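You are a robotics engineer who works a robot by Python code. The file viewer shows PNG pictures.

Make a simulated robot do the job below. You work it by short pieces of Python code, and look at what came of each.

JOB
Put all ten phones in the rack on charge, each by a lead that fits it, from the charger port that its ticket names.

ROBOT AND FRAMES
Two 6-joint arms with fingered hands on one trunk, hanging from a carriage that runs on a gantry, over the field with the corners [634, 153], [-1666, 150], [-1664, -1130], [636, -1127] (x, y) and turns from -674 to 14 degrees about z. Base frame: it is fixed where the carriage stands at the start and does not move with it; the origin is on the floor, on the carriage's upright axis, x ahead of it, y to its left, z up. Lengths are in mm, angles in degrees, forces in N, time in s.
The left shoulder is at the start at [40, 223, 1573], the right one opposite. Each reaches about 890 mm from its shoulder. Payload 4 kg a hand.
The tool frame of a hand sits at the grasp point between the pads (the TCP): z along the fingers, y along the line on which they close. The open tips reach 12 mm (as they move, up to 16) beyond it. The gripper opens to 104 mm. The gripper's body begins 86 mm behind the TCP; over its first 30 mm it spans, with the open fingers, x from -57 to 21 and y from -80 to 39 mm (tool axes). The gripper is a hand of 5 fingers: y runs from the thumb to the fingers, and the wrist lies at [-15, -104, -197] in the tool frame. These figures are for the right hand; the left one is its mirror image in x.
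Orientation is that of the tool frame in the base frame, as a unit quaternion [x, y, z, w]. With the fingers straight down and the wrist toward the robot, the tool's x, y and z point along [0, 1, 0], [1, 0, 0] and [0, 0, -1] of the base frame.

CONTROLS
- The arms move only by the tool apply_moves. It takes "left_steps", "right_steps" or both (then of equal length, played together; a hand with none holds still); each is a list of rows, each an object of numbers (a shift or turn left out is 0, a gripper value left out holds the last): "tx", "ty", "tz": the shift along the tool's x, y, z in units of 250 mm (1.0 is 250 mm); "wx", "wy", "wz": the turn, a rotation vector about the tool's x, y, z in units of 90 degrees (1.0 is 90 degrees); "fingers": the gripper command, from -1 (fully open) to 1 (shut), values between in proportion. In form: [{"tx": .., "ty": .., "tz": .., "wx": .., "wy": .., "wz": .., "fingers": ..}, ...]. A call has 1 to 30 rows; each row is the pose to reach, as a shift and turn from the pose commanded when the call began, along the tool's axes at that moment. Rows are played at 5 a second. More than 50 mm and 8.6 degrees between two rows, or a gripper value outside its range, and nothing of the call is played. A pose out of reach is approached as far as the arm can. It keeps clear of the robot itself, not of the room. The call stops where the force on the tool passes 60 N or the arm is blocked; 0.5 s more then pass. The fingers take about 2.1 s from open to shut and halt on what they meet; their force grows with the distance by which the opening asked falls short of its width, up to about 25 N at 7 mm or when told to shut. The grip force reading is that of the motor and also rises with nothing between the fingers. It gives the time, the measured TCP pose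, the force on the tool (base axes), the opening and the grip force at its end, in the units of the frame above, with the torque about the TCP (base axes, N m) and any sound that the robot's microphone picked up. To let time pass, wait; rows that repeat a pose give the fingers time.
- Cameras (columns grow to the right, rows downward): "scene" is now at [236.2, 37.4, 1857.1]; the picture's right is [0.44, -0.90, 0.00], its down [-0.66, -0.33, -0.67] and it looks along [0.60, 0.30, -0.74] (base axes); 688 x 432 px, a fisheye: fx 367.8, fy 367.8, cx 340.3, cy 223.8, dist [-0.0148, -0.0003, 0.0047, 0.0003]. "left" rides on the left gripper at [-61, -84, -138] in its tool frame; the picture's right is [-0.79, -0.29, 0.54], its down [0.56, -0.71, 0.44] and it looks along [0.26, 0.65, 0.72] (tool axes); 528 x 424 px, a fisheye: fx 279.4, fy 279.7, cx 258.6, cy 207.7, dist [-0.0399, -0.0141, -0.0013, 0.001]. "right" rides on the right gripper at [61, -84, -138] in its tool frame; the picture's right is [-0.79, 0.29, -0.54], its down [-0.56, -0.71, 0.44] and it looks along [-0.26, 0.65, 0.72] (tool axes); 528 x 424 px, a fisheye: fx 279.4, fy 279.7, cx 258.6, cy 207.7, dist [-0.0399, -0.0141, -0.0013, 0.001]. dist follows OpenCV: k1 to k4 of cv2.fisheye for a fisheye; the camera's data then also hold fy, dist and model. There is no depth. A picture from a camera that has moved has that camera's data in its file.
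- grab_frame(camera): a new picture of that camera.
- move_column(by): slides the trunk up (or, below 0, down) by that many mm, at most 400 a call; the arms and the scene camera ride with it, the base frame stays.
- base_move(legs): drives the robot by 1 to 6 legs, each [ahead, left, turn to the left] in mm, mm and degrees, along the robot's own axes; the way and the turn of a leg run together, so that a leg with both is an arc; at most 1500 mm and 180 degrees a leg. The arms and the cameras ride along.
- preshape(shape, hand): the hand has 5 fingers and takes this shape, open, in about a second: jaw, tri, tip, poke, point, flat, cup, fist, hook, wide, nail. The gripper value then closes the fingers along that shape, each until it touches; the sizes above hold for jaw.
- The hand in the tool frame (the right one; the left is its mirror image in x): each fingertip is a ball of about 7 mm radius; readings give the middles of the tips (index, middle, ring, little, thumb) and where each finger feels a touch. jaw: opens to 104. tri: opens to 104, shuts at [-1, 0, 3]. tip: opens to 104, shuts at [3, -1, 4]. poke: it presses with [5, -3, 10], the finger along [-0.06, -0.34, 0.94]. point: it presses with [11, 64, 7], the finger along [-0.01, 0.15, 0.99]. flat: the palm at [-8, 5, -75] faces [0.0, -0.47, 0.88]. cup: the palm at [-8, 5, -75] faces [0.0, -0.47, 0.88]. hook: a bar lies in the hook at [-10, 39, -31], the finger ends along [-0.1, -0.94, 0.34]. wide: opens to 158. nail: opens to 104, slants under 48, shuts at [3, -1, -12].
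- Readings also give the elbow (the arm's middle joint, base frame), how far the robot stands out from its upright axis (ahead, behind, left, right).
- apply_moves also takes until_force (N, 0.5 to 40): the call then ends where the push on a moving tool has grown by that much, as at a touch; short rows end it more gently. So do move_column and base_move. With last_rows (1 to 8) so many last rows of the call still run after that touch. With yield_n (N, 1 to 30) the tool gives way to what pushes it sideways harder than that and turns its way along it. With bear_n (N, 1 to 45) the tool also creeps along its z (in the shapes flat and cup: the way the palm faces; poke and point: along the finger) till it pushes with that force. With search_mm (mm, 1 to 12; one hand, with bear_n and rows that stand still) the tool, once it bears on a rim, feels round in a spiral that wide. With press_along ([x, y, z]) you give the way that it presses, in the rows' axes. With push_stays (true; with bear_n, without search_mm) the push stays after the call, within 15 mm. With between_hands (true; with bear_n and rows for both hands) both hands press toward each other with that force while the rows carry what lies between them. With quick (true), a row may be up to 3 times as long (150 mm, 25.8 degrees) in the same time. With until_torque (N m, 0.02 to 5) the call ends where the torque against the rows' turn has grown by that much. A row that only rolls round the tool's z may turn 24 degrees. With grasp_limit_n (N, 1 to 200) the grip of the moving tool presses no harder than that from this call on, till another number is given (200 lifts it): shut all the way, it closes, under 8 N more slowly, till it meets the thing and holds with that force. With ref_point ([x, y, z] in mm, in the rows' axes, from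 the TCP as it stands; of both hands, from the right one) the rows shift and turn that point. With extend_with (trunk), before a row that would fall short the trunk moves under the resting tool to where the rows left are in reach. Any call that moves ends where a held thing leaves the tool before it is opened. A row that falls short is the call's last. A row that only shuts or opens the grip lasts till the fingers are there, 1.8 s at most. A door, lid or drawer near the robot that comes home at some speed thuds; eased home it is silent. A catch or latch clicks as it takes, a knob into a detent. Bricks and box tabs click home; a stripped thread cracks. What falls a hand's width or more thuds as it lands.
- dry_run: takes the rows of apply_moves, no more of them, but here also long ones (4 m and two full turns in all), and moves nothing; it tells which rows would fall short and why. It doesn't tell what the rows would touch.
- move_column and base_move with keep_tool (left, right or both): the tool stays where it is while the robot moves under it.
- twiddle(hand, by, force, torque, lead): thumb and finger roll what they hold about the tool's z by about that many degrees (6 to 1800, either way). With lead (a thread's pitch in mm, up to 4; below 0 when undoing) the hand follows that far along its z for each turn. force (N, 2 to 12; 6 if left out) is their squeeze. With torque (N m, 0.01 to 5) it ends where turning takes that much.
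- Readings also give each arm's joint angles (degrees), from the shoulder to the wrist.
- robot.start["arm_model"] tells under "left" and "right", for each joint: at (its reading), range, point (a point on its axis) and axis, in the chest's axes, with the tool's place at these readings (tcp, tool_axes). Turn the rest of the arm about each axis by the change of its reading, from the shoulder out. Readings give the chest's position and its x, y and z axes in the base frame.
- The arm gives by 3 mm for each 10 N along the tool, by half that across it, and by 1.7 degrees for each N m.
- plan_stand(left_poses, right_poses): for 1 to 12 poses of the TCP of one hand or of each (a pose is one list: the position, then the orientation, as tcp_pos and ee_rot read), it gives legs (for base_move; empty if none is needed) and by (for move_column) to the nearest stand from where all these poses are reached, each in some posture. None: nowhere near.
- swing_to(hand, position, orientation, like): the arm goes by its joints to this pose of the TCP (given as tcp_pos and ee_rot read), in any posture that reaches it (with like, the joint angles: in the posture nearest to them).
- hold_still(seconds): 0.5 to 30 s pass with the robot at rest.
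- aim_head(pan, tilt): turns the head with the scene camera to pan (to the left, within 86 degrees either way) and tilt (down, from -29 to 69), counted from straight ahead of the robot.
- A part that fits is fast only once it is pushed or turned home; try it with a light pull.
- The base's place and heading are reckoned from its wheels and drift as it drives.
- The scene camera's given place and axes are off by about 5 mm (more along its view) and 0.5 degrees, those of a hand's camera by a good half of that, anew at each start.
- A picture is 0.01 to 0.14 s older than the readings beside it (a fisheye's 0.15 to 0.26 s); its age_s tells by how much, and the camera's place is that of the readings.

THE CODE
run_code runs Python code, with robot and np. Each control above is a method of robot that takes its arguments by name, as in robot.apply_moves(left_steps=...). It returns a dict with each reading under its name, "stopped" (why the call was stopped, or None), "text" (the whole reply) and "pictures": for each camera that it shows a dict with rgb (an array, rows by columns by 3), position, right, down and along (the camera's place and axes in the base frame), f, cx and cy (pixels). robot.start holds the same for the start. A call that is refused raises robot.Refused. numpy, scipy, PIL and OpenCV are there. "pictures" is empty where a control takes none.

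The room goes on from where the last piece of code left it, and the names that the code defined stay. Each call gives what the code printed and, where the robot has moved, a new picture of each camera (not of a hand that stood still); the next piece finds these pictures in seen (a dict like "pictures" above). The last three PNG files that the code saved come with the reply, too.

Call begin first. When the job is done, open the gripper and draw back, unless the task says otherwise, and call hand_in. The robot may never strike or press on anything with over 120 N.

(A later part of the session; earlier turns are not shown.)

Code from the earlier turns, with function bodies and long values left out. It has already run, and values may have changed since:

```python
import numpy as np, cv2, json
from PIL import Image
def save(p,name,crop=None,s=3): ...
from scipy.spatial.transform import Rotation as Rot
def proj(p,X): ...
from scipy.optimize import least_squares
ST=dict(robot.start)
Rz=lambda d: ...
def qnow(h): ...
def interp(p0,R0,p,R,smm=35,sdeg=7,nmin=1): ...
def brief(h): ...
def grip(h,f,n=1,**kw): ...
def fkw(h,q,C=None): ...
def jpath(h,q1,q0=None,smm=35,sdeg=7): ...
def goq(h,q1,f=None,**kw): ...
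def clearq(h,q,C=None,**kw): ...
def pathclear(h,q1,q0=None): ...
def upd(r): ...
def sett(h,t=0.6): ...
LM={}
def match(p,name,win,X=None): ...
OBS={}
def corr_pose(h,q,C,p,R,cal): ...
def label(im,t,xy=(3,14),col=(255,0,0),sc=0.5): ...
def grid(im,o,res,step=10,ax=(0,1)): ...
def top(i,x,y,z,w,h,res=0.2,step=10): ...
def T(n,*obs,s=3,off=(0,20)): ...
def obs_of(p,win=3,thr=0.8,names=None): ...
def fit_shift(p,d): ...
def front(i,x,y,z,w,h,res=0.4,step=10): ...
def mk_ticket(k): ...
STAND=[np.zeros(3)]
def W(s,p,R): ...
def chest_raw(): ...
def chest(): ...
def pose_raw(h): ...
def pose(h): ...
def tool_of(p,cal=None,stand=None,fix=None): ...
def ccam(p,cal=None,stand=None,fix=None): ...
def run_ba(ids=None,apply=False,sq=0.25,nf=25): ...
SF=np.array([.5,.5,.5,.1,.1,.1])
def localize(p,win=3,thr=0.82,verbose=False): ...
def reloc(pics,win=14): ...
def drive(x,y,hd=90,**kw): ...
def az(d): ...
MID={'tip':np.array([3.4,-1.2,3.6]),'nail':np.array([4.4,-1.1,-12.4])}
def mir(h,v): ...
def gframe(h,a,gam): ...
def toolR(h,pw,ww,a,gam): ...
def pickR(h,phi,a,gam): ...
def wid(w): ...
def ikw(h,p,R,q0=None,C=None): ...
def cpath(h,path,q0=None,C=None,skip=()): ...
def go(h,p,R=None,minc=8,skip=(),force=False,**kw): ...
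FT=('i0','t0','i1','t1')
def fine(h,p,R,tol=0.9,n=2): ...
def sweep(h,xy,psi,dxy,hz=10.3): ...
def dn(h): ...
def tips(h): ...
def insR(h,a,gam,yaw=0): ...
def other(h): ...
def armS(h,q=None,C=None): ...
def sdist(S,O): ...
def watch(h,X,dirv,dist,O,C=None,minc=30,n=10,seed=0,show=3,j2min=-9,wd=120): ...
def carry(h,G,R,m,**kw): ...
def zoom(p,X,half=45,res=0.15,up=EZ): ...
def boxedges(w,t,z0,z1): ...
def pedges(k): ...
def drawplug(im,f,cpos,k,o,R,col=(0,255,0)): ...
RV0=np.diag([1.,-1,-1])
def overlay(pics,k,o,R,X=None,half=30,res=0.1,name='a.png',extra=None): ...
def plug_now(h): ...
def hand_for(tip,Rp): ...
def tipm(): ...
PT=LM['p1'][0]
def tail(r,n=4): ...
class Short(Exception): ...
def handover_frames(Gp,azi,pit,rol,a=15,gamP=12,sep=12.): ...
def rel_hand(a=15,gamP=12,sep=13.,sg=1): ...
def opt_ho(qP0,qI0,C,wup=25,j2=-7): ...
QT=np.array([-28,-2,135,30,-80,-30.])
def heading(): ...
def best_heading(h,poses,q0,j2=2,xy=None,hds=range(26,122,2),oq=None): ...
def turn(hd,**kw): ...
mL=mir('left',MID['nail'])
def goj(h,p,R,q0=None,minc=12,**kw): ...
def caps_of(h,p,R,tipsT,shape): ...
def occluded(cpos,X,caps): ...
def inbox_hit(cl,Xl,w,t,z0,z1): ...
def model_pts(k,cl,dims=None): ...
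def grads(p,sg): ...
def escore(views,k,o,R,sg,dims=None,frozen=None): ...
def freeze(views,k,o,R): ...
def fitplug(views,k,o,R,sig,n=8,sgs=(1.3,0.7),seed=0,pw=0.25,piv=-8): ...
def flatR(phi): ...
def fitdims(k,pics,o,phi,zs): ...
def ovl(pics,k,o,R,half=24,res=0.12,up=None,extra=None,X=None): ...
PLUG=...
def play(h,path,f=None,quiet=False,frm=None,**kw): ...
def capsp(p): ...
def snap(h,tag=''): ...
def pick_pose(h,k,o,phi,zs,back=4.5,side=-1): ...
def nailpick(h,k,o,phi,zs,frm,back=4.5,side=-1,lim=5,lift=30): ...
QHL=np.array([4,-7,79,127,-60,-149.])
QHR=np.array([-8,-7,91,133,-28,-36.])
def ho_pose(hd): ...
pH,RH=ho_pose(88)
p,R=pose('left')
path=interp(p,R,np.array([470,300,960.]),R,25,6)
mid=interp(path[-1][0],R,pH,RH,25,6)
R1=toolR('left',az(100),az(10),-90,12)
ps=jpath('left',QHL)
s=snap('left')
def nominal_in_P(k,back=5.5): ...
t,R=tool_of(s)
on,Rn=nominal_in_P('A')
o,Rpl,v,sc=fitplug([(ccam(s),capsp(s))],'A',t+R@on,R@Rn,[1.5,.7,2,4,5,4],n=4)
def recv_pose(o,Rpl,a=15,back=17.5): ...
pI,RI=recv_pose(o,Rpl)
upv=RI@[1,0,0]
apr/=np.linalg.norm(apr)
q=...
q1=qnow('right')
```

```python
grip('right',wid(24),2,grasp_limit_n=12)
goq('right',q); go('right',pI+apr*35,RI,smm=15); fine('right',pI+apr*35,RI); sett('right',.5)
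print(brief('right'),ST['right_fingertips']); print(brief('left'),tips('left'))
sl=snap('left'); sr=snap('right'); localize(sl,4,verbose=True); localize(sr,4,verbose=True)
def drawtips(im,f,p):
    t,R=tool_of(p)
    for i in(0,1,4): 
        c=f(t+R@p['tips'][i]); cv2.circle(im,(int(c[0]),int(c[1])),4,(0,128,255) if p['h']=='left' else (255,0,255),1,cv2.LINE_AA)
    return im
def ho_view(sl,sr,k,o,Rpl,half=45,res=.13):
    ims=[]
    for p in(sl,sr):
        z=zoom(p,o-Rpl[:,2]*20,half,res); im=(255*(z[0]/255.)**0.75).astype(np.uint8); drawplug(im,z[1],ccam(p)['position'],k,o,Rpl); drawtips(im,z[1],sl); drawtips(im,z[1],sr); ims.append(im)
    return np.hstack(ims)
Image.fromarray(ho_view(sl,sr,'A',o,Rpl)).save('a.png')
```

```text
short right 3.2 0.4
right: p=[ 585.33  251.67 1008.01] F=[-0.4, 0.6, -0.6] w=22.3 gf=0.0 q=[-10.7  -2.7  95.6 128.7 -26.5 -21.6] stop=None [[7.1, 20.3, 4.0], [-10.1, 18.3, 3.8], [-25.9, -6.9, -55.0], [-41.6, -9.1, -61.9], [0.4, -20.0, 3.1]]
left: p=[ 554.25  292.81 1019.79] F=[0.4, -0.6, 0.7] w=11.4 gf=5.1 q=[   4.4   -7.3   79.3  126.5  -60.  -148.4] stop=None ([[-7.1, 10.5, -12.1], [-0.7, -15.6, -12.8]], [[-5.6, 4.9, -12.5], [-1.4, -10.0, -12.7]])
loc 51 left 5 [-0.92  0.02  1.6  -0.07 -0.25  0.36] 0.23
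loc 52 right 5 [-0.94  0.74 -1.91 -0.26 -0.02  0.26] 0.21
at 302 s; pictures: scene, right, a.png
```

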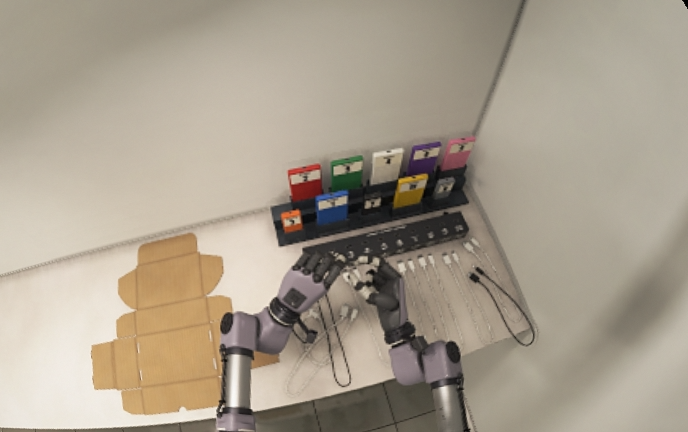

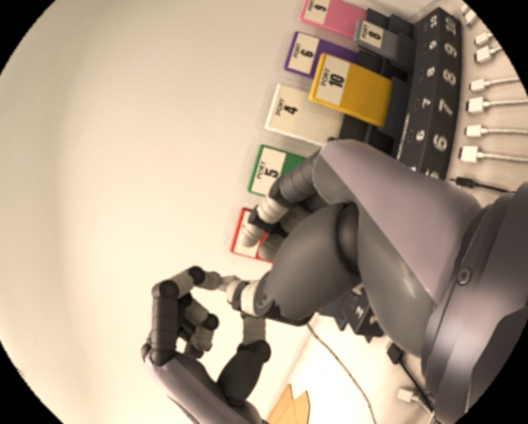

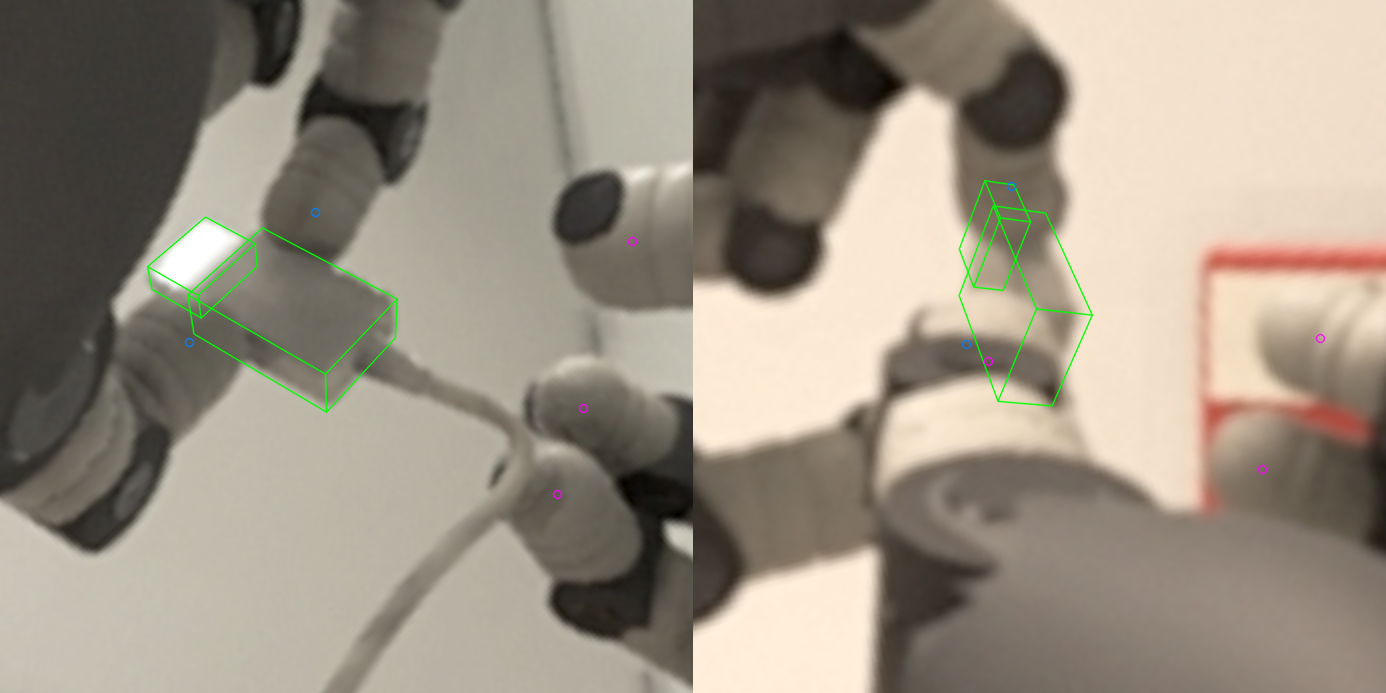

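```python
o2=o+Rpl[:,1]*1.0
pI,RI=recv_pose(o2,Rpl)
play('right',[(pI+apr*d,RI) for d in(26,18,10,4,0,0)],frm=tool_of(sr)); sett('right',.5); print(brief('right'),ST['right_touch']); print(brief('left'),ST['left_touch'])
sl=snap('left'); sr=snap('right'); localize(sl,4,verbose=True); localize(sr,4,verbose=True); print(Rpl.T@(tool_of(sr)[0]-pI))
Image.fromarray(ho_view(sl,sr,'A',o2,Rpl)).save('a.png')
```

```text
right: p=[ 559.1   273.85 1011.73] F=[0.4, -0.6, -0.4] w=22.3 gf=0.0 q=[ -7.8  -7.3  92.9 125.4 -26.5 -22.9] stop=None None
left: p=[ 554.25  292.81 1019.79] F=[0.4, -0.4, 0.3] w=11.4 gf=5.1 q=[   4.4   -7.3   79.3  126.5  -60.  -148.4] stop=None [[-6.0, 5.1, -12.8], None, None, None, [-2.2, -10.2, -13.4]]
loc 53 left 5 [-0.98  0.08  1.66 -0.07 -0.29  0.34] 0.2
loc 54 right 6 [-0.03  0.98 -1.78 -0.24  0.03  0.17] 0.19
[ 0.12 -1.03  0.01]
at 304 s; pictures: scene, right, a.png
```

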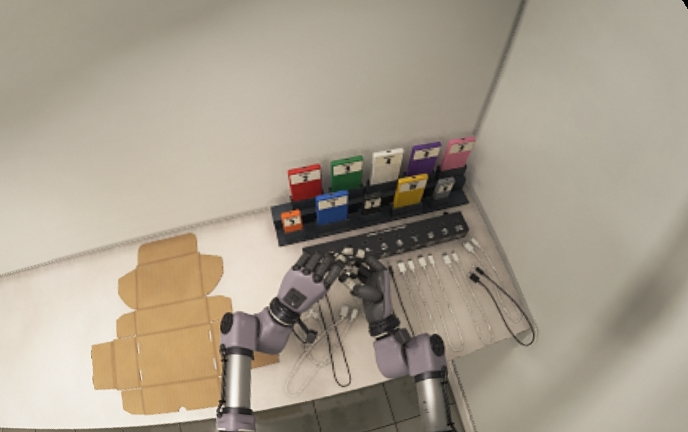

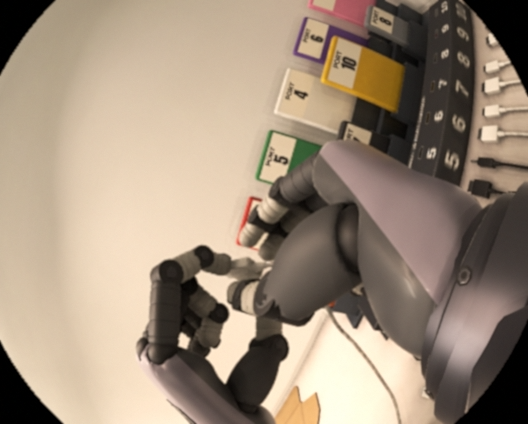

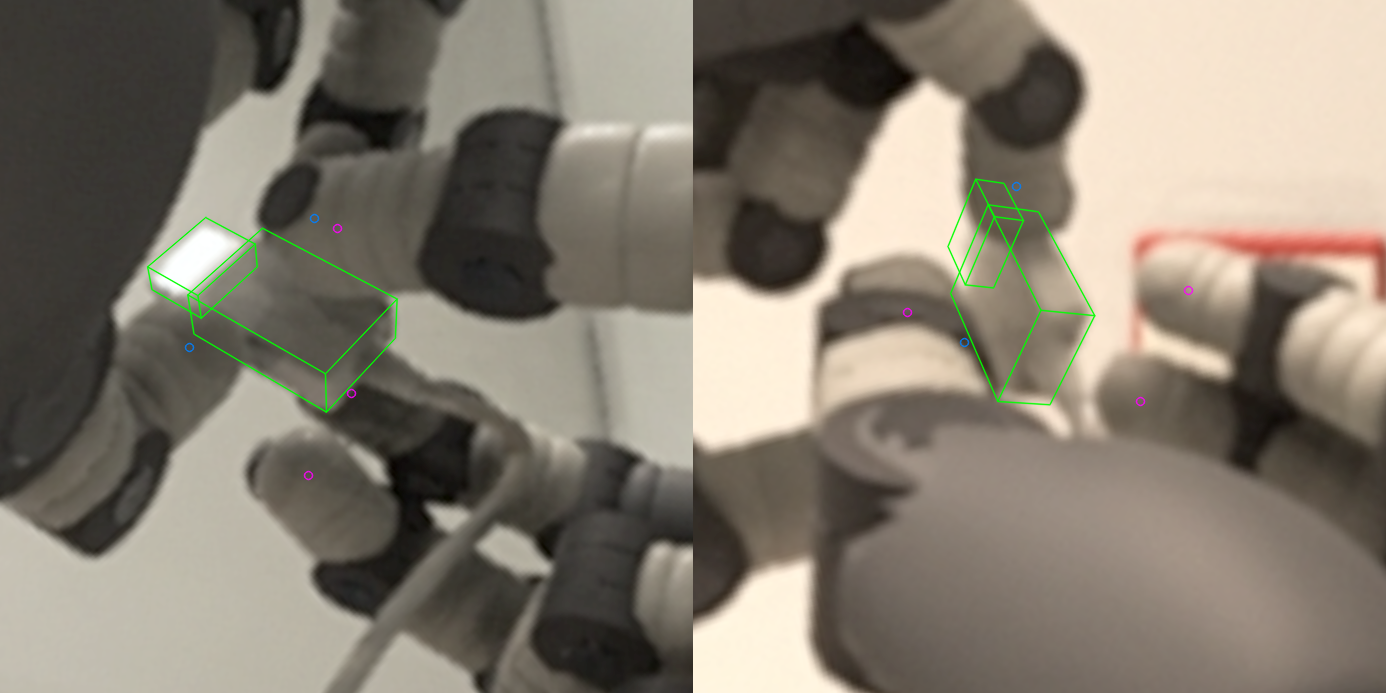

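```python
def tips3(h): return np.array(ST[h+'_fingertips'])[[0,1,4]].tolist(),[ST[h+'_touch'][i] for i in(0,1,4)] if ST[h+'_touch'] else None
grip('right',1,6,grasp_limit_n=8); print(ST['right_grip_width'],ST['right_grip_force'],tips3('right'),ST['right_contact_force'],ST['left_contact_force'])
a1=snap('left');b1=snap('right')
grip('left',wid(30),3); print(ST['right_grip_width'],ST['right_grip_force'],tips3('right'))
p,R=pose('left'); play('left',[(p+Rpl[:,2]*d+Rpl[:,1]*d*.5,R) for d in(8,20,35)])
grip('right',1,4,grasp_limit_n=16); print(ST['right_grip_width'],ST['right_grip_force'],tips3('right'))
sl=snap('left'); sr=snap('right'); localize(sl,4,verbose=True); localize(sr,4,verbose=True); localize(a1,4); localize(b1,4)
Image.fromarray(np.vstack([ho_view(a1,b1,'A',o2,Rpl,35),ho_view(sl,sr,'A',o2,Rpl,35)])).save('a.png')
```

```text
3.5 7.9 ([[6.3, 7.8, 4.1], [-10.3, 8.3, 3.9], [-0.3, -11.0, 2.6]], [[6.9, 3.8, 4.0], [-9.4, 3.2, 4.2], [-0.3, -5.1, 2.5]]) [-0.2, 1.0, 0.0] [1.0, -0.7, 0.4]
3.4 7.5 ([[6.3, 7.8, 4.1], [-10.3, 8.3, 3.9], [-0.3, -11.0, 2.6]], [[5.5, 3.1, 4.1], [-8.9, 3.0, 4.3], [0.3, -5.1, 3.1]])
2.4 15.9 ([[6.3, 7.8, 4.1], [-10.3, 8.3, 3.9], [0.0, -10.1, 3.5]], [[6.3, 2.5, 4.2], [-8.9, 3.6, 4.3], [-1.0, -5.2, 2.8]])
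loc 57 left 5 [-1.37 -0.25  2.11 -0.01 -0.25  0.37] 0.31
loc 58 right 6 [-0.07  1.   -1.74 -0.24  0.03  0.17] 0.18
at 310 s; pictures: scene, right, left, a.png
```

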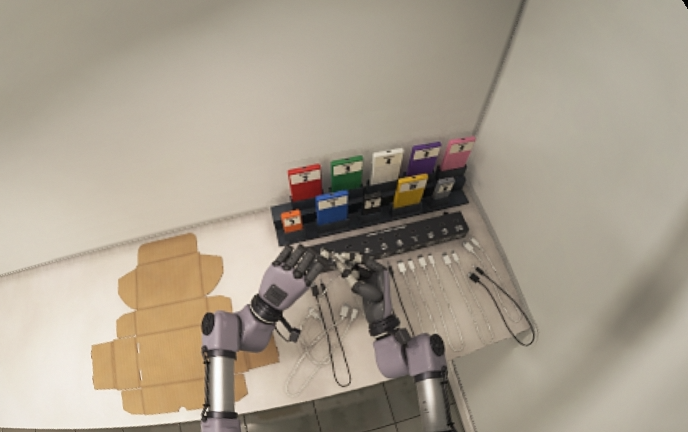

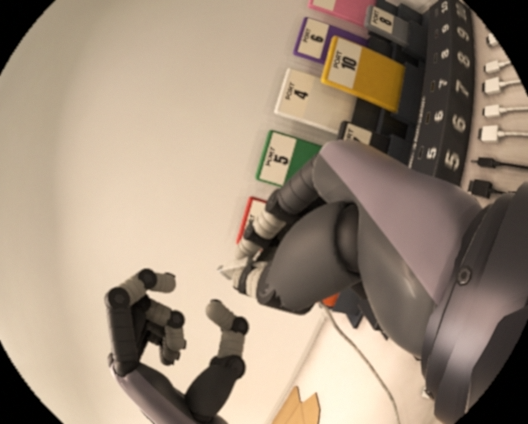

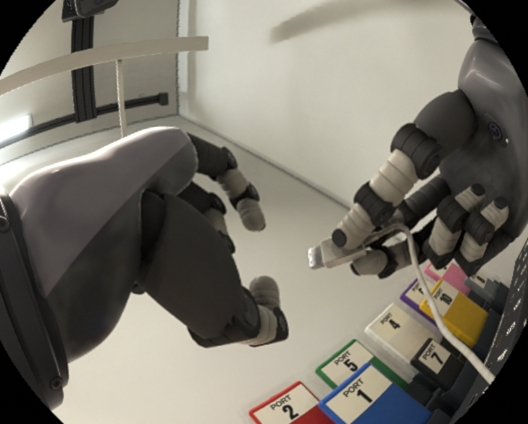

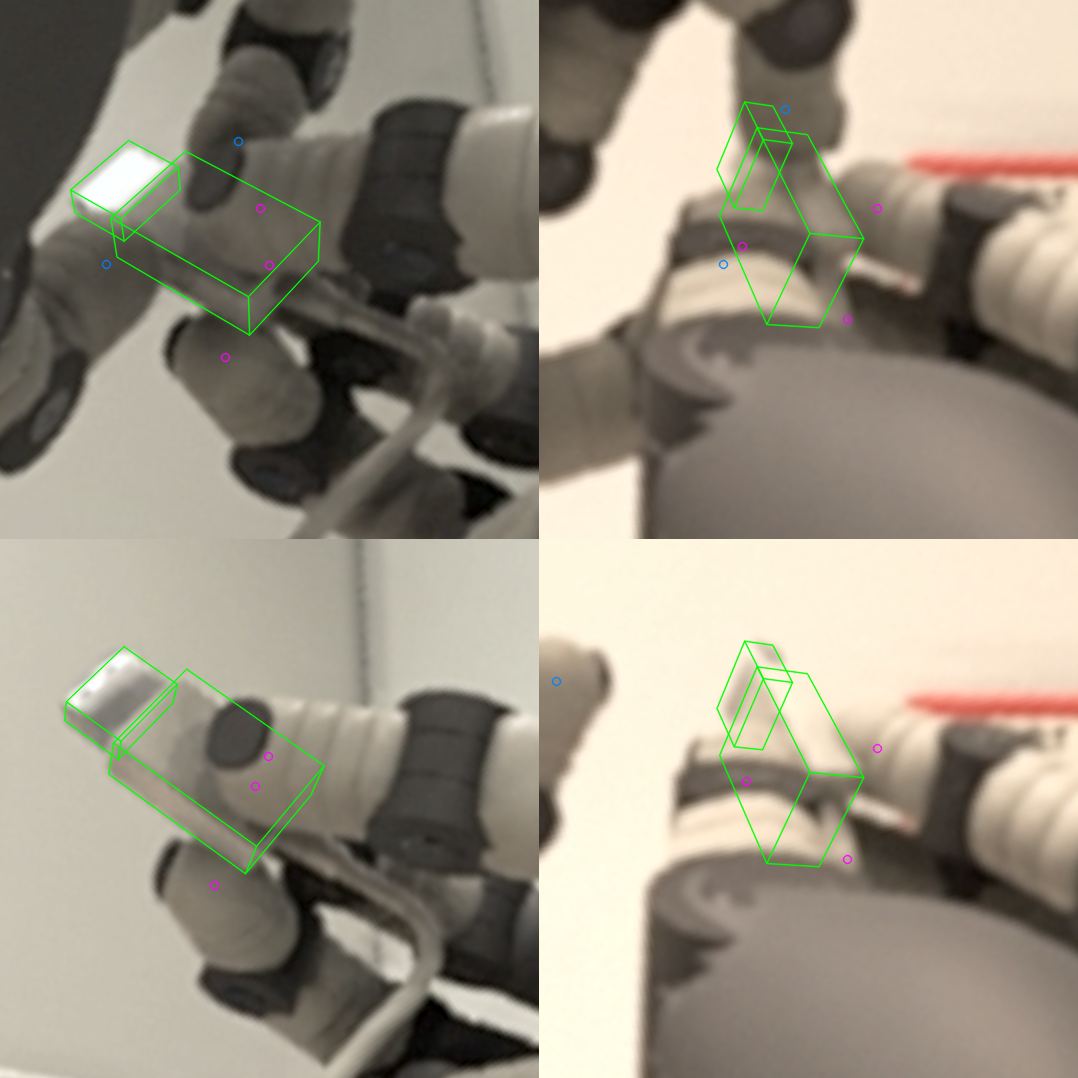

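```python
o3,R3,v,sc=fitplug([(ccam(sl),capsp(sl)+capsp(sr)),(ccam(sr),capsp(sr))],'A',o2,Rpl,[1,1,1,3,3,3],n=3); print(v,sc)
t,R=tool_of(sr); HELD=dict(k='A',o=R.T@(o3-t),R=R.T@R3); print(HELD)
QWL=np.array([10,12,95,60,-60,-80.])
p,R=pose('left'); go('left',p+Rpl[:,2]*25+Rpl[:,1]*50,R); print(pathclear('left',QWL)); goq('left',QWL)
def turn_keep(hd,h):
    for _ in range(4):
        if abs(heading()-hd)<2.5: break
        turn(hd,keep_tool=h)
pn,Rn=hand_for(PT+[0,0,5],RV0); b=best_heading('right',[(pn,Rn)],[10,0,80,0,-60,0],j2=-3); print(b)
turn_keep(b[1],'right'); print(brief('right'))
pn,Rn=hand_for(PT+[0,-25,45],RV0); q,e=ikw('right',pn,Rn,b[2]); print(q,pathclear('right',q),[np.round(p[0]).tolist() for p in jpath('right',q)[::3]])
```

```text
[-0.03 -1.26  0.4  -2.49  0.02 -0.04] [np.float64(99.7), np.float64(99.6), np.float64(84.1)]
{'k': 'A', 'o': array([ 3.46, -0.83, 20.74]), 'R': array([[-0.97, -0.01,  0.26],
       [-0.  , -1.  , -0.05],
       [ 0.26, -0.04,  0.96]])}
short left 3.5 0.2
(94, 'table', 'wrist')
(np.float64(4.999999999999998), 120, array([  3.,   1.,  94., -31., -69.,  29.]))
drive None [ 433.65 -221.88 1384.3 ] 88.8
drive None [ 433.75 -221.88 1384.3 ] 90.0
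drive None [ 433.75 -221.88 1384.3 ] 90.7
drive None [ 433.75 -221.88 1384.3 ] 91.1
right: p=[ 558.75  275.22 1011.16] F=[0.3, 0.2, -0.1] w=2.5 gf=15.8 q=[-12.    5.1  92.4 164.  -24.3 -50.4] stop=None
[ 14.31 -23.    79.11 -49.96 -57.21   6.86] (-9, 'chg', 'i1') [[560.0, 276.0, 1014.0], [510.0, 280.0, 988.0], [471.0, 284.0, 951.0], [450.0, 288.0, 910.0], [449.0, 295.0, 870.0], [468.0, 304.0, 843.0], [504.0, 317.0, 836.0], [548.0, 332.0, 855.0], [590.0, 346.0, 904.0]]
at 321 s; pictures: scene, left
```

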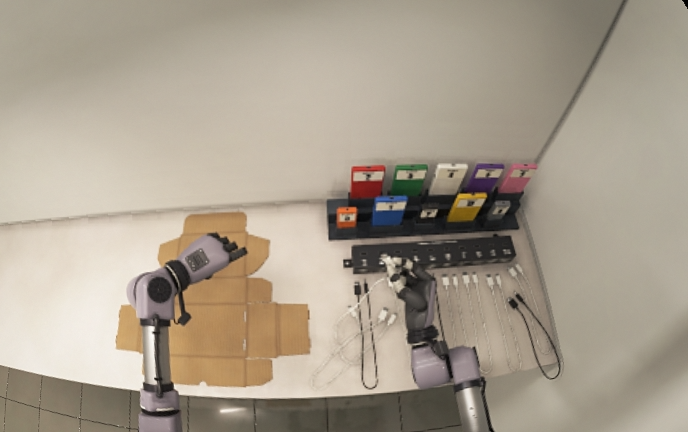

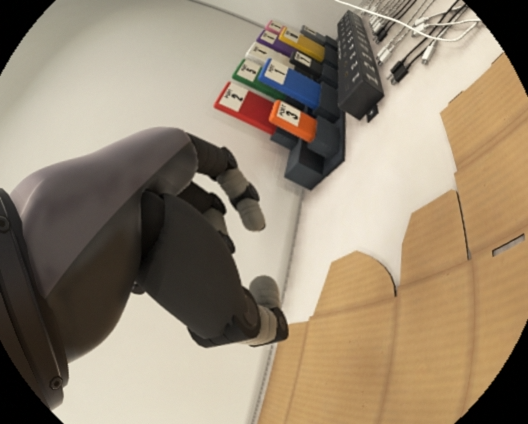

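```python
goq('right',np.array([-8,2,96,125,-40,-25.])); turn(112)
s=snap('right'); s2=snap('left'); reloc([s,s2])
pn,Rn=hand_for(PT+[-10,-50,70],RV0); p,R=pose('right')
path=[(g-RR@tipm(),RR) for g,RR in interp(p+R@tipm(),R,PT+[-10,-50,70],Rn,25,6)]; print(p,cpath('right',path,skip=FT))
pn2,Rn2=hand_for(PT,RV0); print(ikw('right',pn2,Rn2,[3,1,94,-31,-69,29]))
```

```text
drive None [ 433.75 -221.88 1384.3 ] 112.3
RELOC FAILED
[ 305.16  240.3  1033.46] {'E': np.float64(0.1), 'j2': -16, 'mg': 7, 'cl': (76, 'table', 'wrist'), 'q': array([  4., -16., 104., -41., -73.,  13.])}
(array([  8.22,  -7.72,  86.68, -36.72, -63.74,  23.55]), np.float64(0.21506506084880322))
at 324 s; pictures: scene, right, left
```

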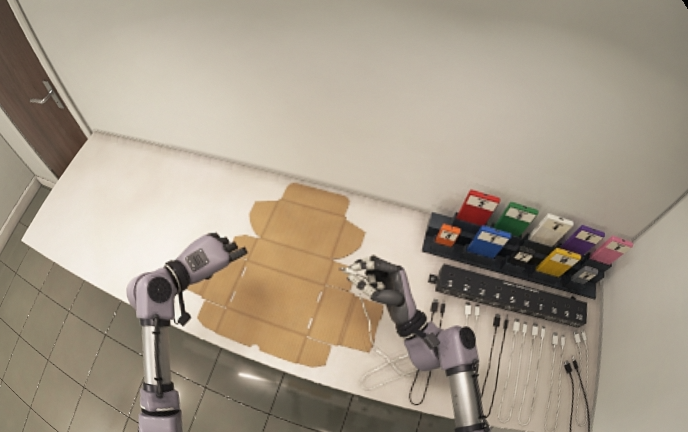

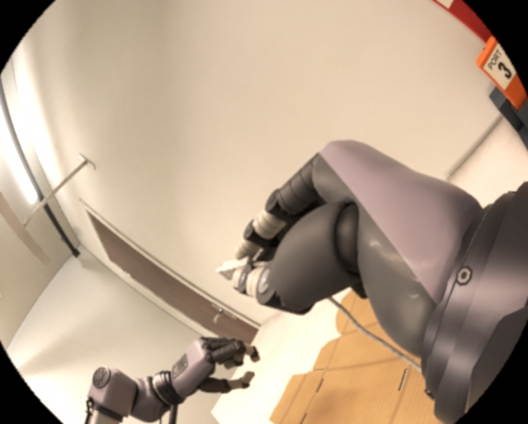

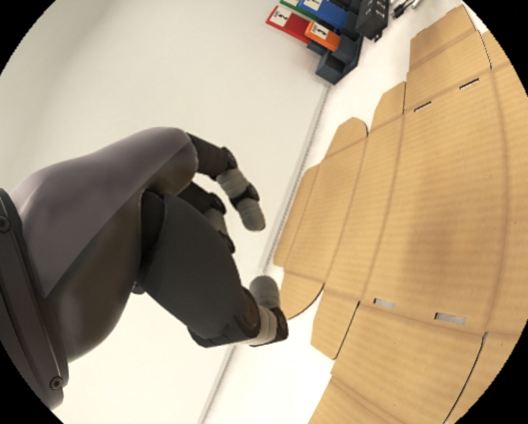

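```python
turn(117)
pn,Rn=hand_for(PT+[0,-25,45],RV0); p,R=pose('right')
path=[(g-RR@tipm(),RR) for g,RR in interp(p+R@tipm(),R,PT+[0,-60,80],Rn,25,6)]; print(p,cpath('right',path,skip=FT))
carry('right',PT+[0,-60,80],Rn,tipm()); s=snap('right'); reloc([s])
carry('right',PT+[0,0,14],Rn,tipm()); sett('right',.5); print(brief('right'),tips3('right'))
upd(robot.preshape(shape='fist',hand='left'))
ql=watch('left',PT+[0,0,12],[-1,0,.25],170,armS('right'),n=15,show=5,j2min=-10)
sr=snap('right'); localize(sr,3,verbose=True); t,R=tool_of(sr)
Image.fromarray(ovl([sr],'A',t+R@HELD['o'],R@HELD['R'],35,.1,extra=[PT])).save('a.png')
```

```text
drive None [ 433.75 -221.88 1384.3 ] 117.1
[ 267.47  227.62 1033.26] {'E': np.float64(0.1), 'j2': -10, 'mg': 13, 'cl': (77, 'table', 'wrist'), 'q': array([ -0., -10., 112., -38., -79.,  16.])}
stand [-4.76 -3.93 -1.34] n [4] rms 0.58
right: p=[517.11 370.4  900.42] F=[0.2, -0.1, -0.4] w=2.2 gf=16.0 q=[  4.5  -1.6  94.4 -31.3 -68.5  24.7] stop=None ([[6.4, 6.9, 4.2], [-10.3, 8.3, 3.9], [0.0, -10.1, 3.5]], [[6.2, 3.3, 3.9], [-8.5, 3.6, 4.4], [-0.2, -4.9, 2.1]])
6940 [  38.  -10.   25.  121.  -73. -164.] cam-X [-302. -143.   31.] pix [498. 117.] tcp [255. 374. 988.] [(42, 'table', 'wrist')] 124
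6949 [  37.  -10.   25.  122.  -72. -164.] cam-X [-299. -146.   28.] pix [498. 118.] tcp [254. 373. 983.] [(38, 'table', 'wrist')] 125
7967 [  38.  -10.   25.  115.  -80. -162.] cam-X [-306. -157.   25.] pix [476. 163.] tcp [277. 348. 984.] [(40, 'table', 'wrist')] 102
7989 [  38.  -10.   25.  115.  -79. -158.] cam-X [-305. -158.   30.] pix [481. 171.] tcp [275. 352. 983.] [(43, 'table', 'wrist')] 107
8068 [  38.  -10.   25.  113.  -62. -164.] cam-X [-318. -143.   10.] pix [431.  61.] tcp [237. 388. 936.] [(40, 'table', 'wrist')] 143
loc 62 right 5 [ 2.2   0.35 -1.92 -0.07 -0.08  1.22] 0.17
at 334 s; pictures: scene, right, left, a.png
```

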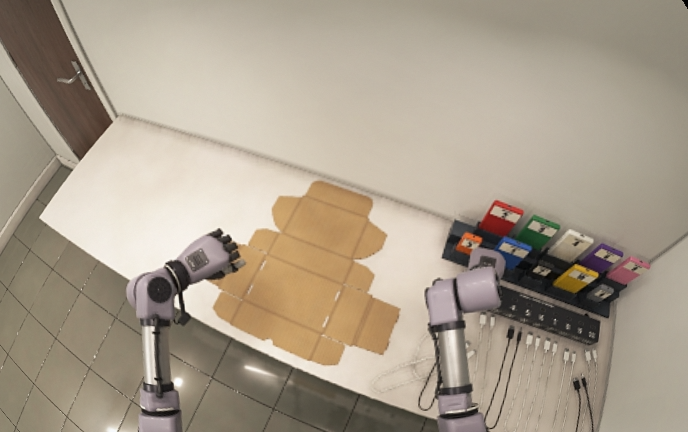

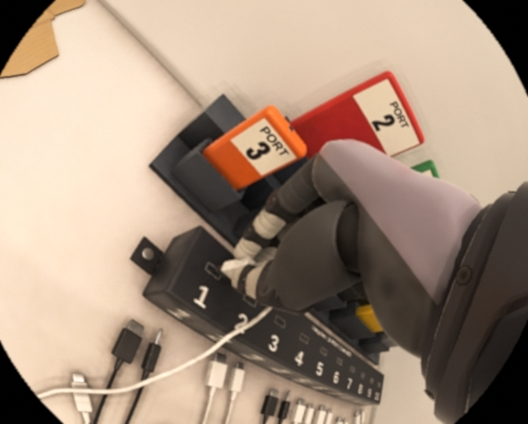

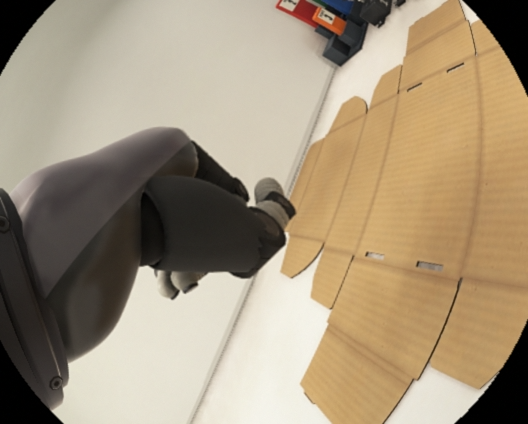

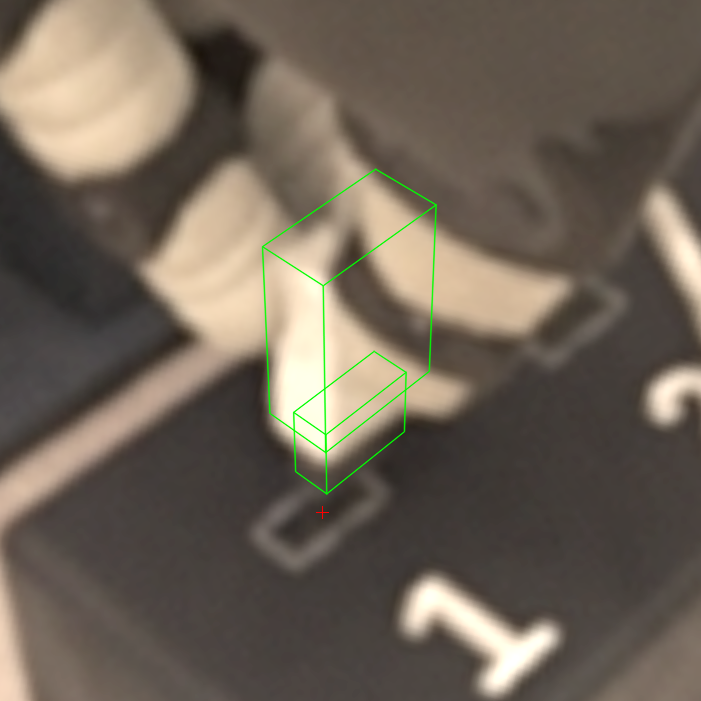

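```python
def reloc(pics,win=12):
    s0=STAND[-2].copy() if len(STAND)>1 else np.zeros(3); cr=chest_raw()[0]
    for w in(win,2.5):
        ob=[]
        for p in pics:
            p['fix']=None; d=obs_of(p,w,0.84,[n for n in LM if n[0] in('dt' if w>5 else 'dtp')])
            if d: ob.append((p,np.array([LM[n][0] for n in d]),np.array(list(d.values()))))
        if sum(len(o[1]) for o in ob)<3: print('RELOC FAILED'); return False
        def res(x): return np.concatenate([np.r_[((proj(ccam(p,stand=x[:3],fix=x[3+6*j:9+6*j]),X)-U)/.25).ravel(),x[3+6*j:9+6*j]/(SF*2)] for j,(p,X,U) in enumerate(ob)]+[(W(x[:3],cr,np.eye(3))[0]-W(s0,cr,np.eye(3))[0])[:2]/4,[(x[2]-s0[2])/.3]])
        s=least_squares(res,np.r_[STAND[-1],np.zeros(6*len(ob))],loss='soft_l1',f_scale=2); STAND[-1]=s.x[:3]
    print('stand',STAND[-1],'n',[len(o[1]) for o in ob],'rms',np.sqrt(np.mean(s.fun**2)).round(2))
    for p in pics: localize(p)
    return True
print(STAND[-3:]); STAND[-1]=STAND[-2].copy(); reloc([s,sr]); print(sr['fix'],OBS[sr['id']].keys())
def held_in(p): t,R=tool_of(p); return t+R@HELD['o'],R@HELD['R']
def refit(pics,sig=(.7,.5,1,2,2,2),n=3,apply=True):
    sr=[p for p in pics if p['h']=='right'][0]; o,Rp=held_in(sr)
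    o2,R2,v,sc=fitplug([(ccam(p),capsp(sr)) for p in pics],HELD['k'],o,Rp,sig,n=n,piv=-15,pw=1.0); print(' refit',v,sc)
    if apply: t,R=tool_of(sr); HELD.update(o=R.T@(o2-t),R=R.T@R2)
    return o2,R2
def err(p,S):
    o,Rp=held_in(p); tp=o+Rp[:,2]*PLUG[HELD['k']]['shell'][2]
    print(' tip-socket',tp-S,'tilt',np.degrees(Rot.from_matrix(Rp@RV0.T).as_rotvec())); return tp-S
i0=ovl([sr],'A',*held_in(sr),24,.1,extra=[PT]); refit([sr]); err(sr,PT); i1=ovl([sr],'A',*held_in(sr),24,.1,extra=[PT])
pn,Rn=hand_for(PT+[0,0,4],RV0); play('right',[(pn,Rn)]*3,frm=tool_of(sr)); sett('right',.5); sr=snap('right'); localize(sr,3,verbose=True); err(sr,PT)
Image.fromarray(np.hstack([i0,i1,ovl([sr],'A',*held_in(sr),24,.1,extra=[PT])])).save('a.png')
```

```text
[array([ 1.46, -1.07, -0.13]), array([ 1.46, -1.07, -0.13]), array([-4.76, -3.93, -1.34])]
stand [-2.8  -0.08 -0.18] n [2, 4] rms 0.85
[ 0.22  0.07 -1.91 -0.06 -0.04  0.12] dict_keys(['d1', 'd3', 'd4', 't3', 't2'])
 refit [ 0.12  0.41  0.97  0.37 -1.38 -1.32] [np.float64(55.9), np.float64(55.9), np.float64(55.9)]
 tip-socket [ 2.16 -2.11  8.27] tilt [0.12 1.63 2.31]
loc 63 right 5 [ 1.27 -0.04 -0.85  0.04  0.1   0.12] 0.15
 tip-socket [-0.35  1.47  5.31] tilt [0.23 0.03 0.32]
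at 335 s; pictures: scene, right, a.png
```

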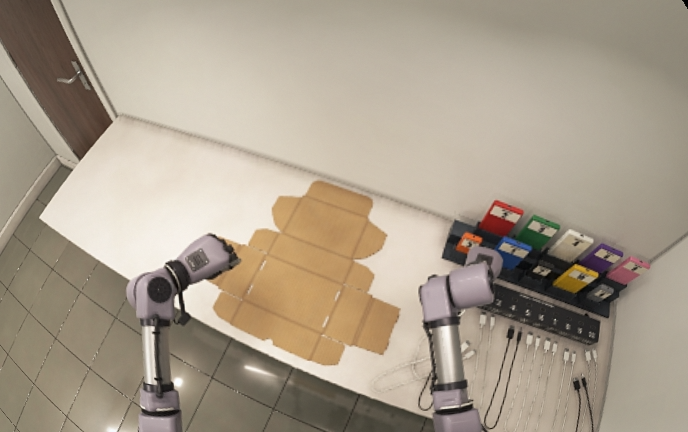

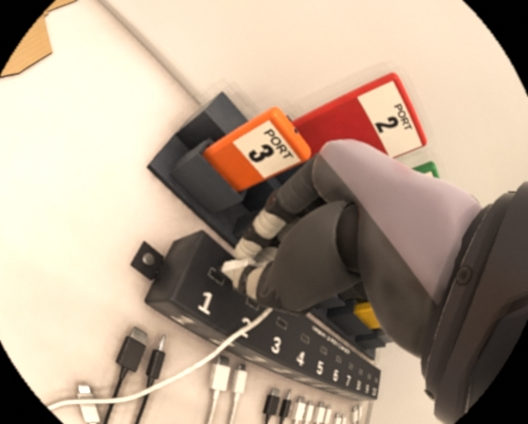

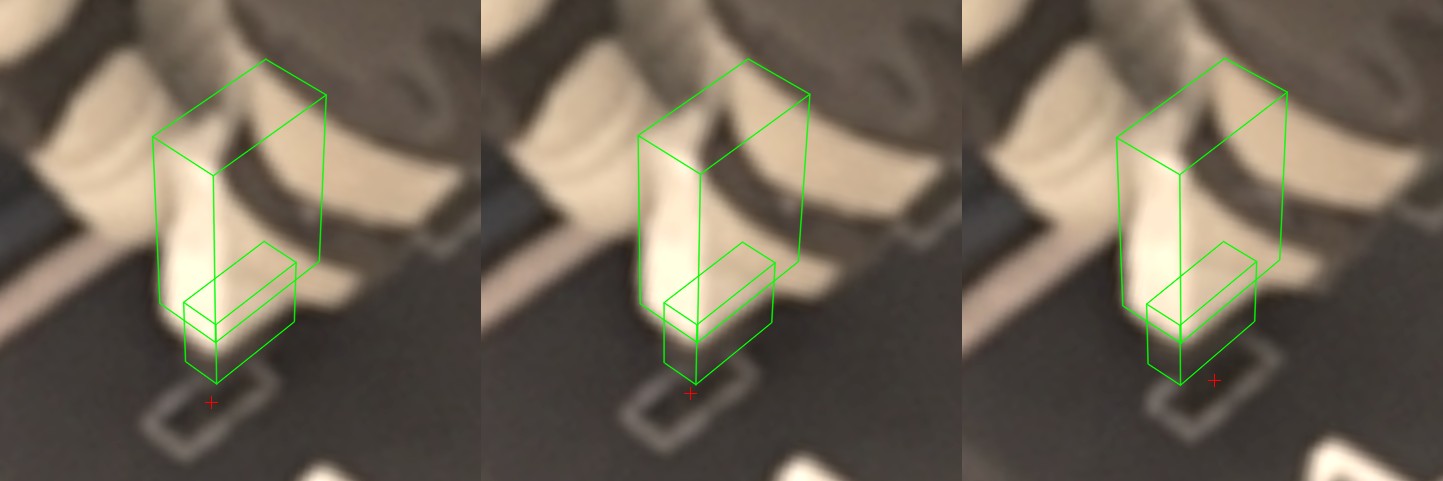

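```python
def sight(S,verbose=True):
    sett('right',.5); p=snap('right'); f=localize(p,3)
    if f is None: print(' no landmarks')
    return p,err(p,S)
def servo(S,hz,sr,tol=0.5,n=4,Rt=RV0):
    for i in range(n):
        o,Rp=held_in(sr); e=o+Rp[:,2]*PLUG[HELD['k']]['shell'][2]-S
        if np.hypot(*e[:2])<tol and abs(e[2]-hz)<1.5 and np.degrees(Rot.from_matrix(Rp@Rt.T).magnitude())<1: break
        pn,Rn=hand_for(S+[0,0,hz],Rt); t,R=tool_of(sr)
        play('right',interp(t,R,pn,Rn,smm=12,sdeg=4)+[(pn,Rn)],frm=(t,R)); sr,e=sight(S)
    return sr
def lower(d,F,step=0.8,dxy=(0,0)):
    p,R=pose('right'); r=play('right',interp(p,R,p+[dxy[0],dxy[1],-d],R,smm=step),until_force=F,quiet=True)
    print(' lower',pose('right')[0]-p,'F',r['right_contact_force'],[l[:90] for l in tail(r)],{k:v for k,v in r.items() if 'sound' in k or 'heard' in k}); return r
sr=servo(PT,3,sr)
lower(13,3); sr,e=sight(PT); print(ST['right_mean force'],tips3('right'))
Image.fromarray(ovl([sr],'A',*held_in(sr),24,.08,extra=[PT])).save('a.png')
```

```text
tip-socket [ 0.52 -0.    3.53] tilt [ 0.27 -0.   -0.2 ]
 tip-socket [ 0.43 -0.18  3.32] tilt [-0.22 -0.17 -0.19]
 lower [ 0.51 -0.92 -5.29] F [-0.2, 1.3, 0.4] ['stopped in row 10 (right hand): the force on the tool changed by as much as was asked; the'] {}
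 tip-socket [ 0.42  0.26 -1.97] tilt [-0.17 -0.14 -0.19]
[-0.22, 1.24, 0.18] ([[6.4, 6.9, 4.2], [-10.3, 8.3, 3.9], [0.8, -10.2, 2.8]], [[6.0, 3.0, 3.8], [-9.6, 3.1, 3.9], [1.3, -5.1, 2.6]])
at 341 s; pictures: scene, right, a.png
```

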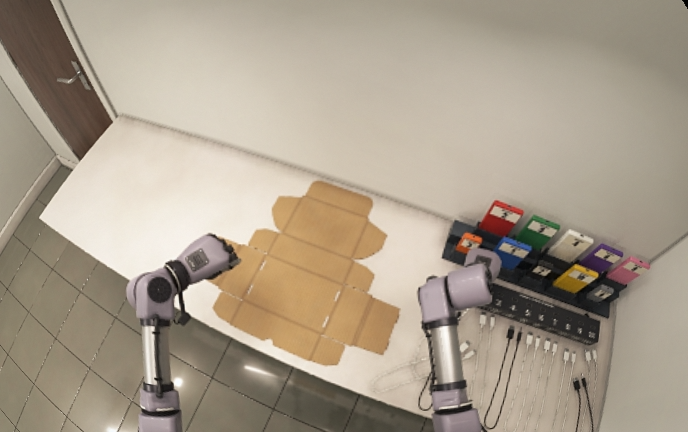

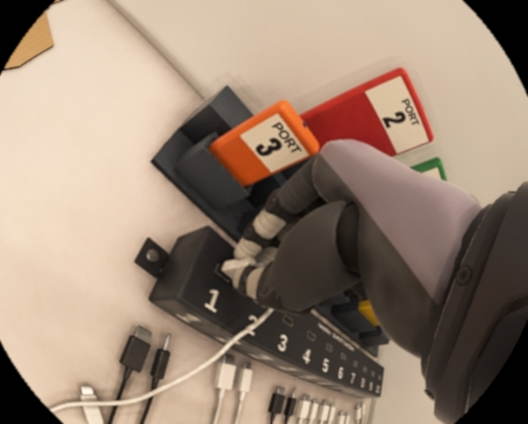

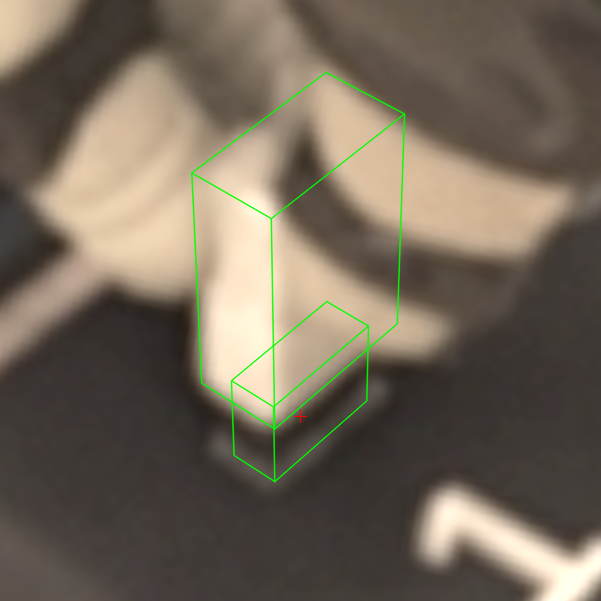

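```python
lower(8,7,dxy=(0,0.4)); sr,e=sight(PT); print(ST['right_mean force'],tips3('right'))
Image.fromarray(ovl([sr],'A',*held_in(sr),24,.08,extra=[PT])).save('a.png')
```

```text
lower [ 1.71  0.68 -1.6 ] F [0.1, 0.9, 2.2] ['stopped in row 7 (right hand): the force on the tool changed by as much as was asked; the '] {}
 tip-socket [ 0.48  0.66 -3.12] tilt [-0.18 -0.17 -0.18]
[0.04, 0.09, 1.63] ([[6.4, 6.9, 4.2], [-9.9, 6.5, 3.7], [-0.6, -9.8, 3.2]], [[5.6, 2.9, 4.0], [-10.1, 3.4, 3.6], [-0.2, -5.0, 2.9]])
at 343 s; pictures: scene, a.png
```

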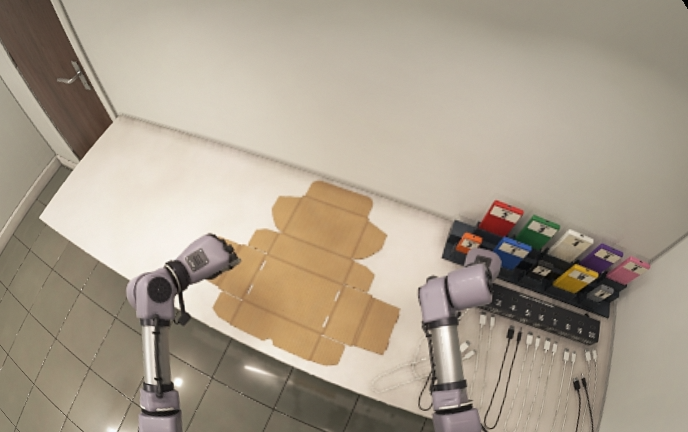

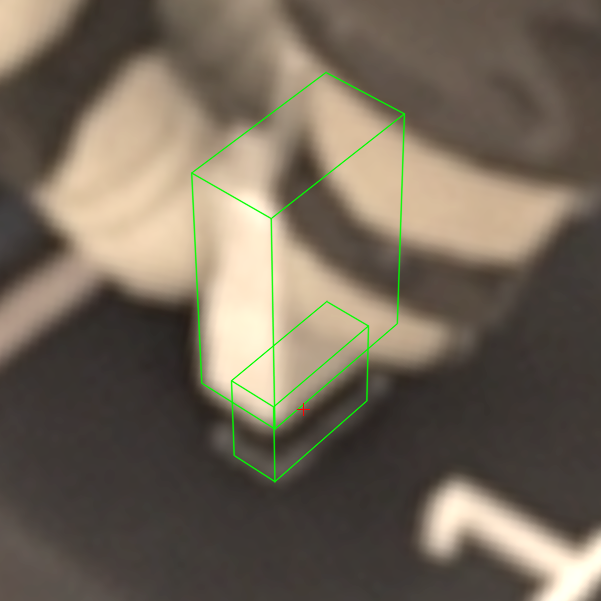

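```python
grip('right',1,3,grasp_limit_n=22); print(ST['right_grip_force'])
def bear(F,n=10,**kw):
    p,R=pose('right'); t0=ST['time_s']; r=upd(robot.apply_moves(right_steps=[dict()]*n,bear_n=F,press_along=dn('right'),**kw))
    print(' bear',F,pose('right')[0]-p,'F',r['right_contact_force'],'t',round(ST['time_s']-t0,1),tail(r)); return r
bear(12,8); sr,e=sight(PT); print(ST['right_mean force'],tips3('right'))
Image.fromarray(ovl([sr],'A',*held_in(sr),24,.08,extra=[PT])).save('a.png')
```

```text
22.0
 bear 12 [-3.29  1.01 -2.61] F [0.5, -0.7, 11.3] t 1.8 []
 tip-socket [-0.59  2.35 -6.  ] tilt [ 0.04 -0.31 -0.2 ]
[0.26, -1.47, 11.6] ([[6.4, 6.9, 4.2], [-9.9, 6.5, 3.7], [-1.0, -10.1, 2.2]], [[5.9, 3.7, 4.1], [-10.7, 2.8, 3.0], [0.3, -4.5, 2.7]])
at 346 s; pictures: scene, a.png
```

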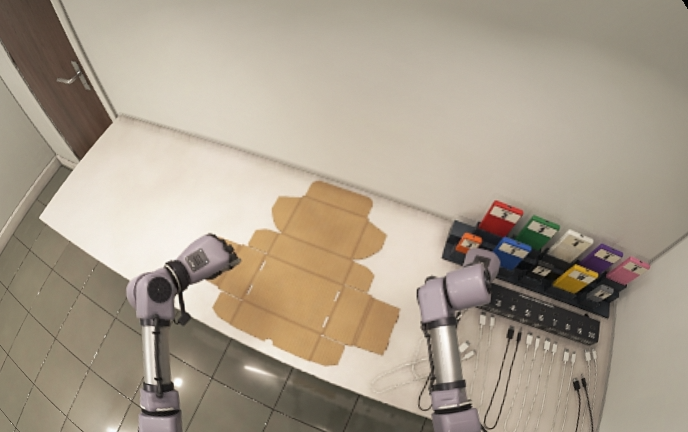

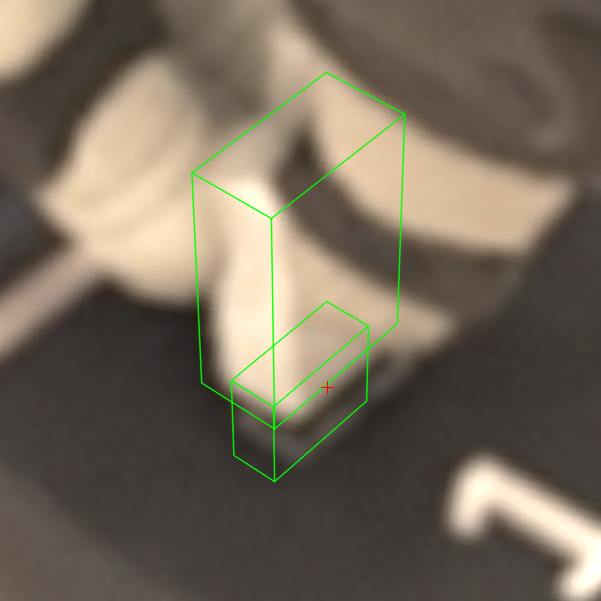

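```python
p,R=pose('right'); play('right',[(p+[0.8,-1.8,1.5],R)]*3); sr,e=sight(PT); print(ST['right_mean force']); i0=ovl([sr],'A',*held_in(sr),24,.08,extra=[PT])
r=bear(17,10); sr,e=sight(PT); print(ST['right_mean force'],tips3('right'),r.keys())
Image.fromarray(np.hstack([i0,ovl([sr],'A',*held_in(sr),24,.08,extra=[PT])])).save('a.png')
```

```text
tip-socket [ 0.21  0.8  -5.67] tilt [ 0.12 -0.14 -0.18]
[-0.99, 1.85, 6.52]
 bear 17 [ 0.42  1.17 -5.7 ] F [0.0, -0.8, 16.9] t 2.2 ['heard: snap']
 tip-socket [  0.44   1.77 -10.89] tilt [ 0.28 -0.25 -0.19]
[0.69, -1.13, 16.8] ([[6.4, 6.9, 4.2], [-9.9, 6.5, 3.7], [0.6, -9.5, 2.4]], [[5.8, 3.1, 4.7], [-9.5, 2.7, 3.2], [0.5, -5.0, 2.5]]) dict_keys(['stopped', 'text', 'time_s', 'left_tcp_pos', 'left_ee_rot', 'left_contact_force', 'left_mean force', 'left_moment', 'left_grip_width', 'left_grip_force', 'left_shape', 'left_fingertips', 'left_joint angles', 'left_elbow', 'right_tcp_pos', 'right_ee_rot', 'right_contact_force', 'right_mean force', 'right_moment', 'right_grip_width', 'right_grip_force', 'right_shape', 'right_fingertips', 'right_touch', 'right_joint angles', 'right_elbow', "right joints allow a turn about the tool's z of", 'trunk travel left (down, up)', 'robot x, y, heading', 'stands out', 'chest position', 'chest axes', 'head pan, tilt', 'heard', 'pictures'])
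at 350 s; pictures: scene, right, a.png
```

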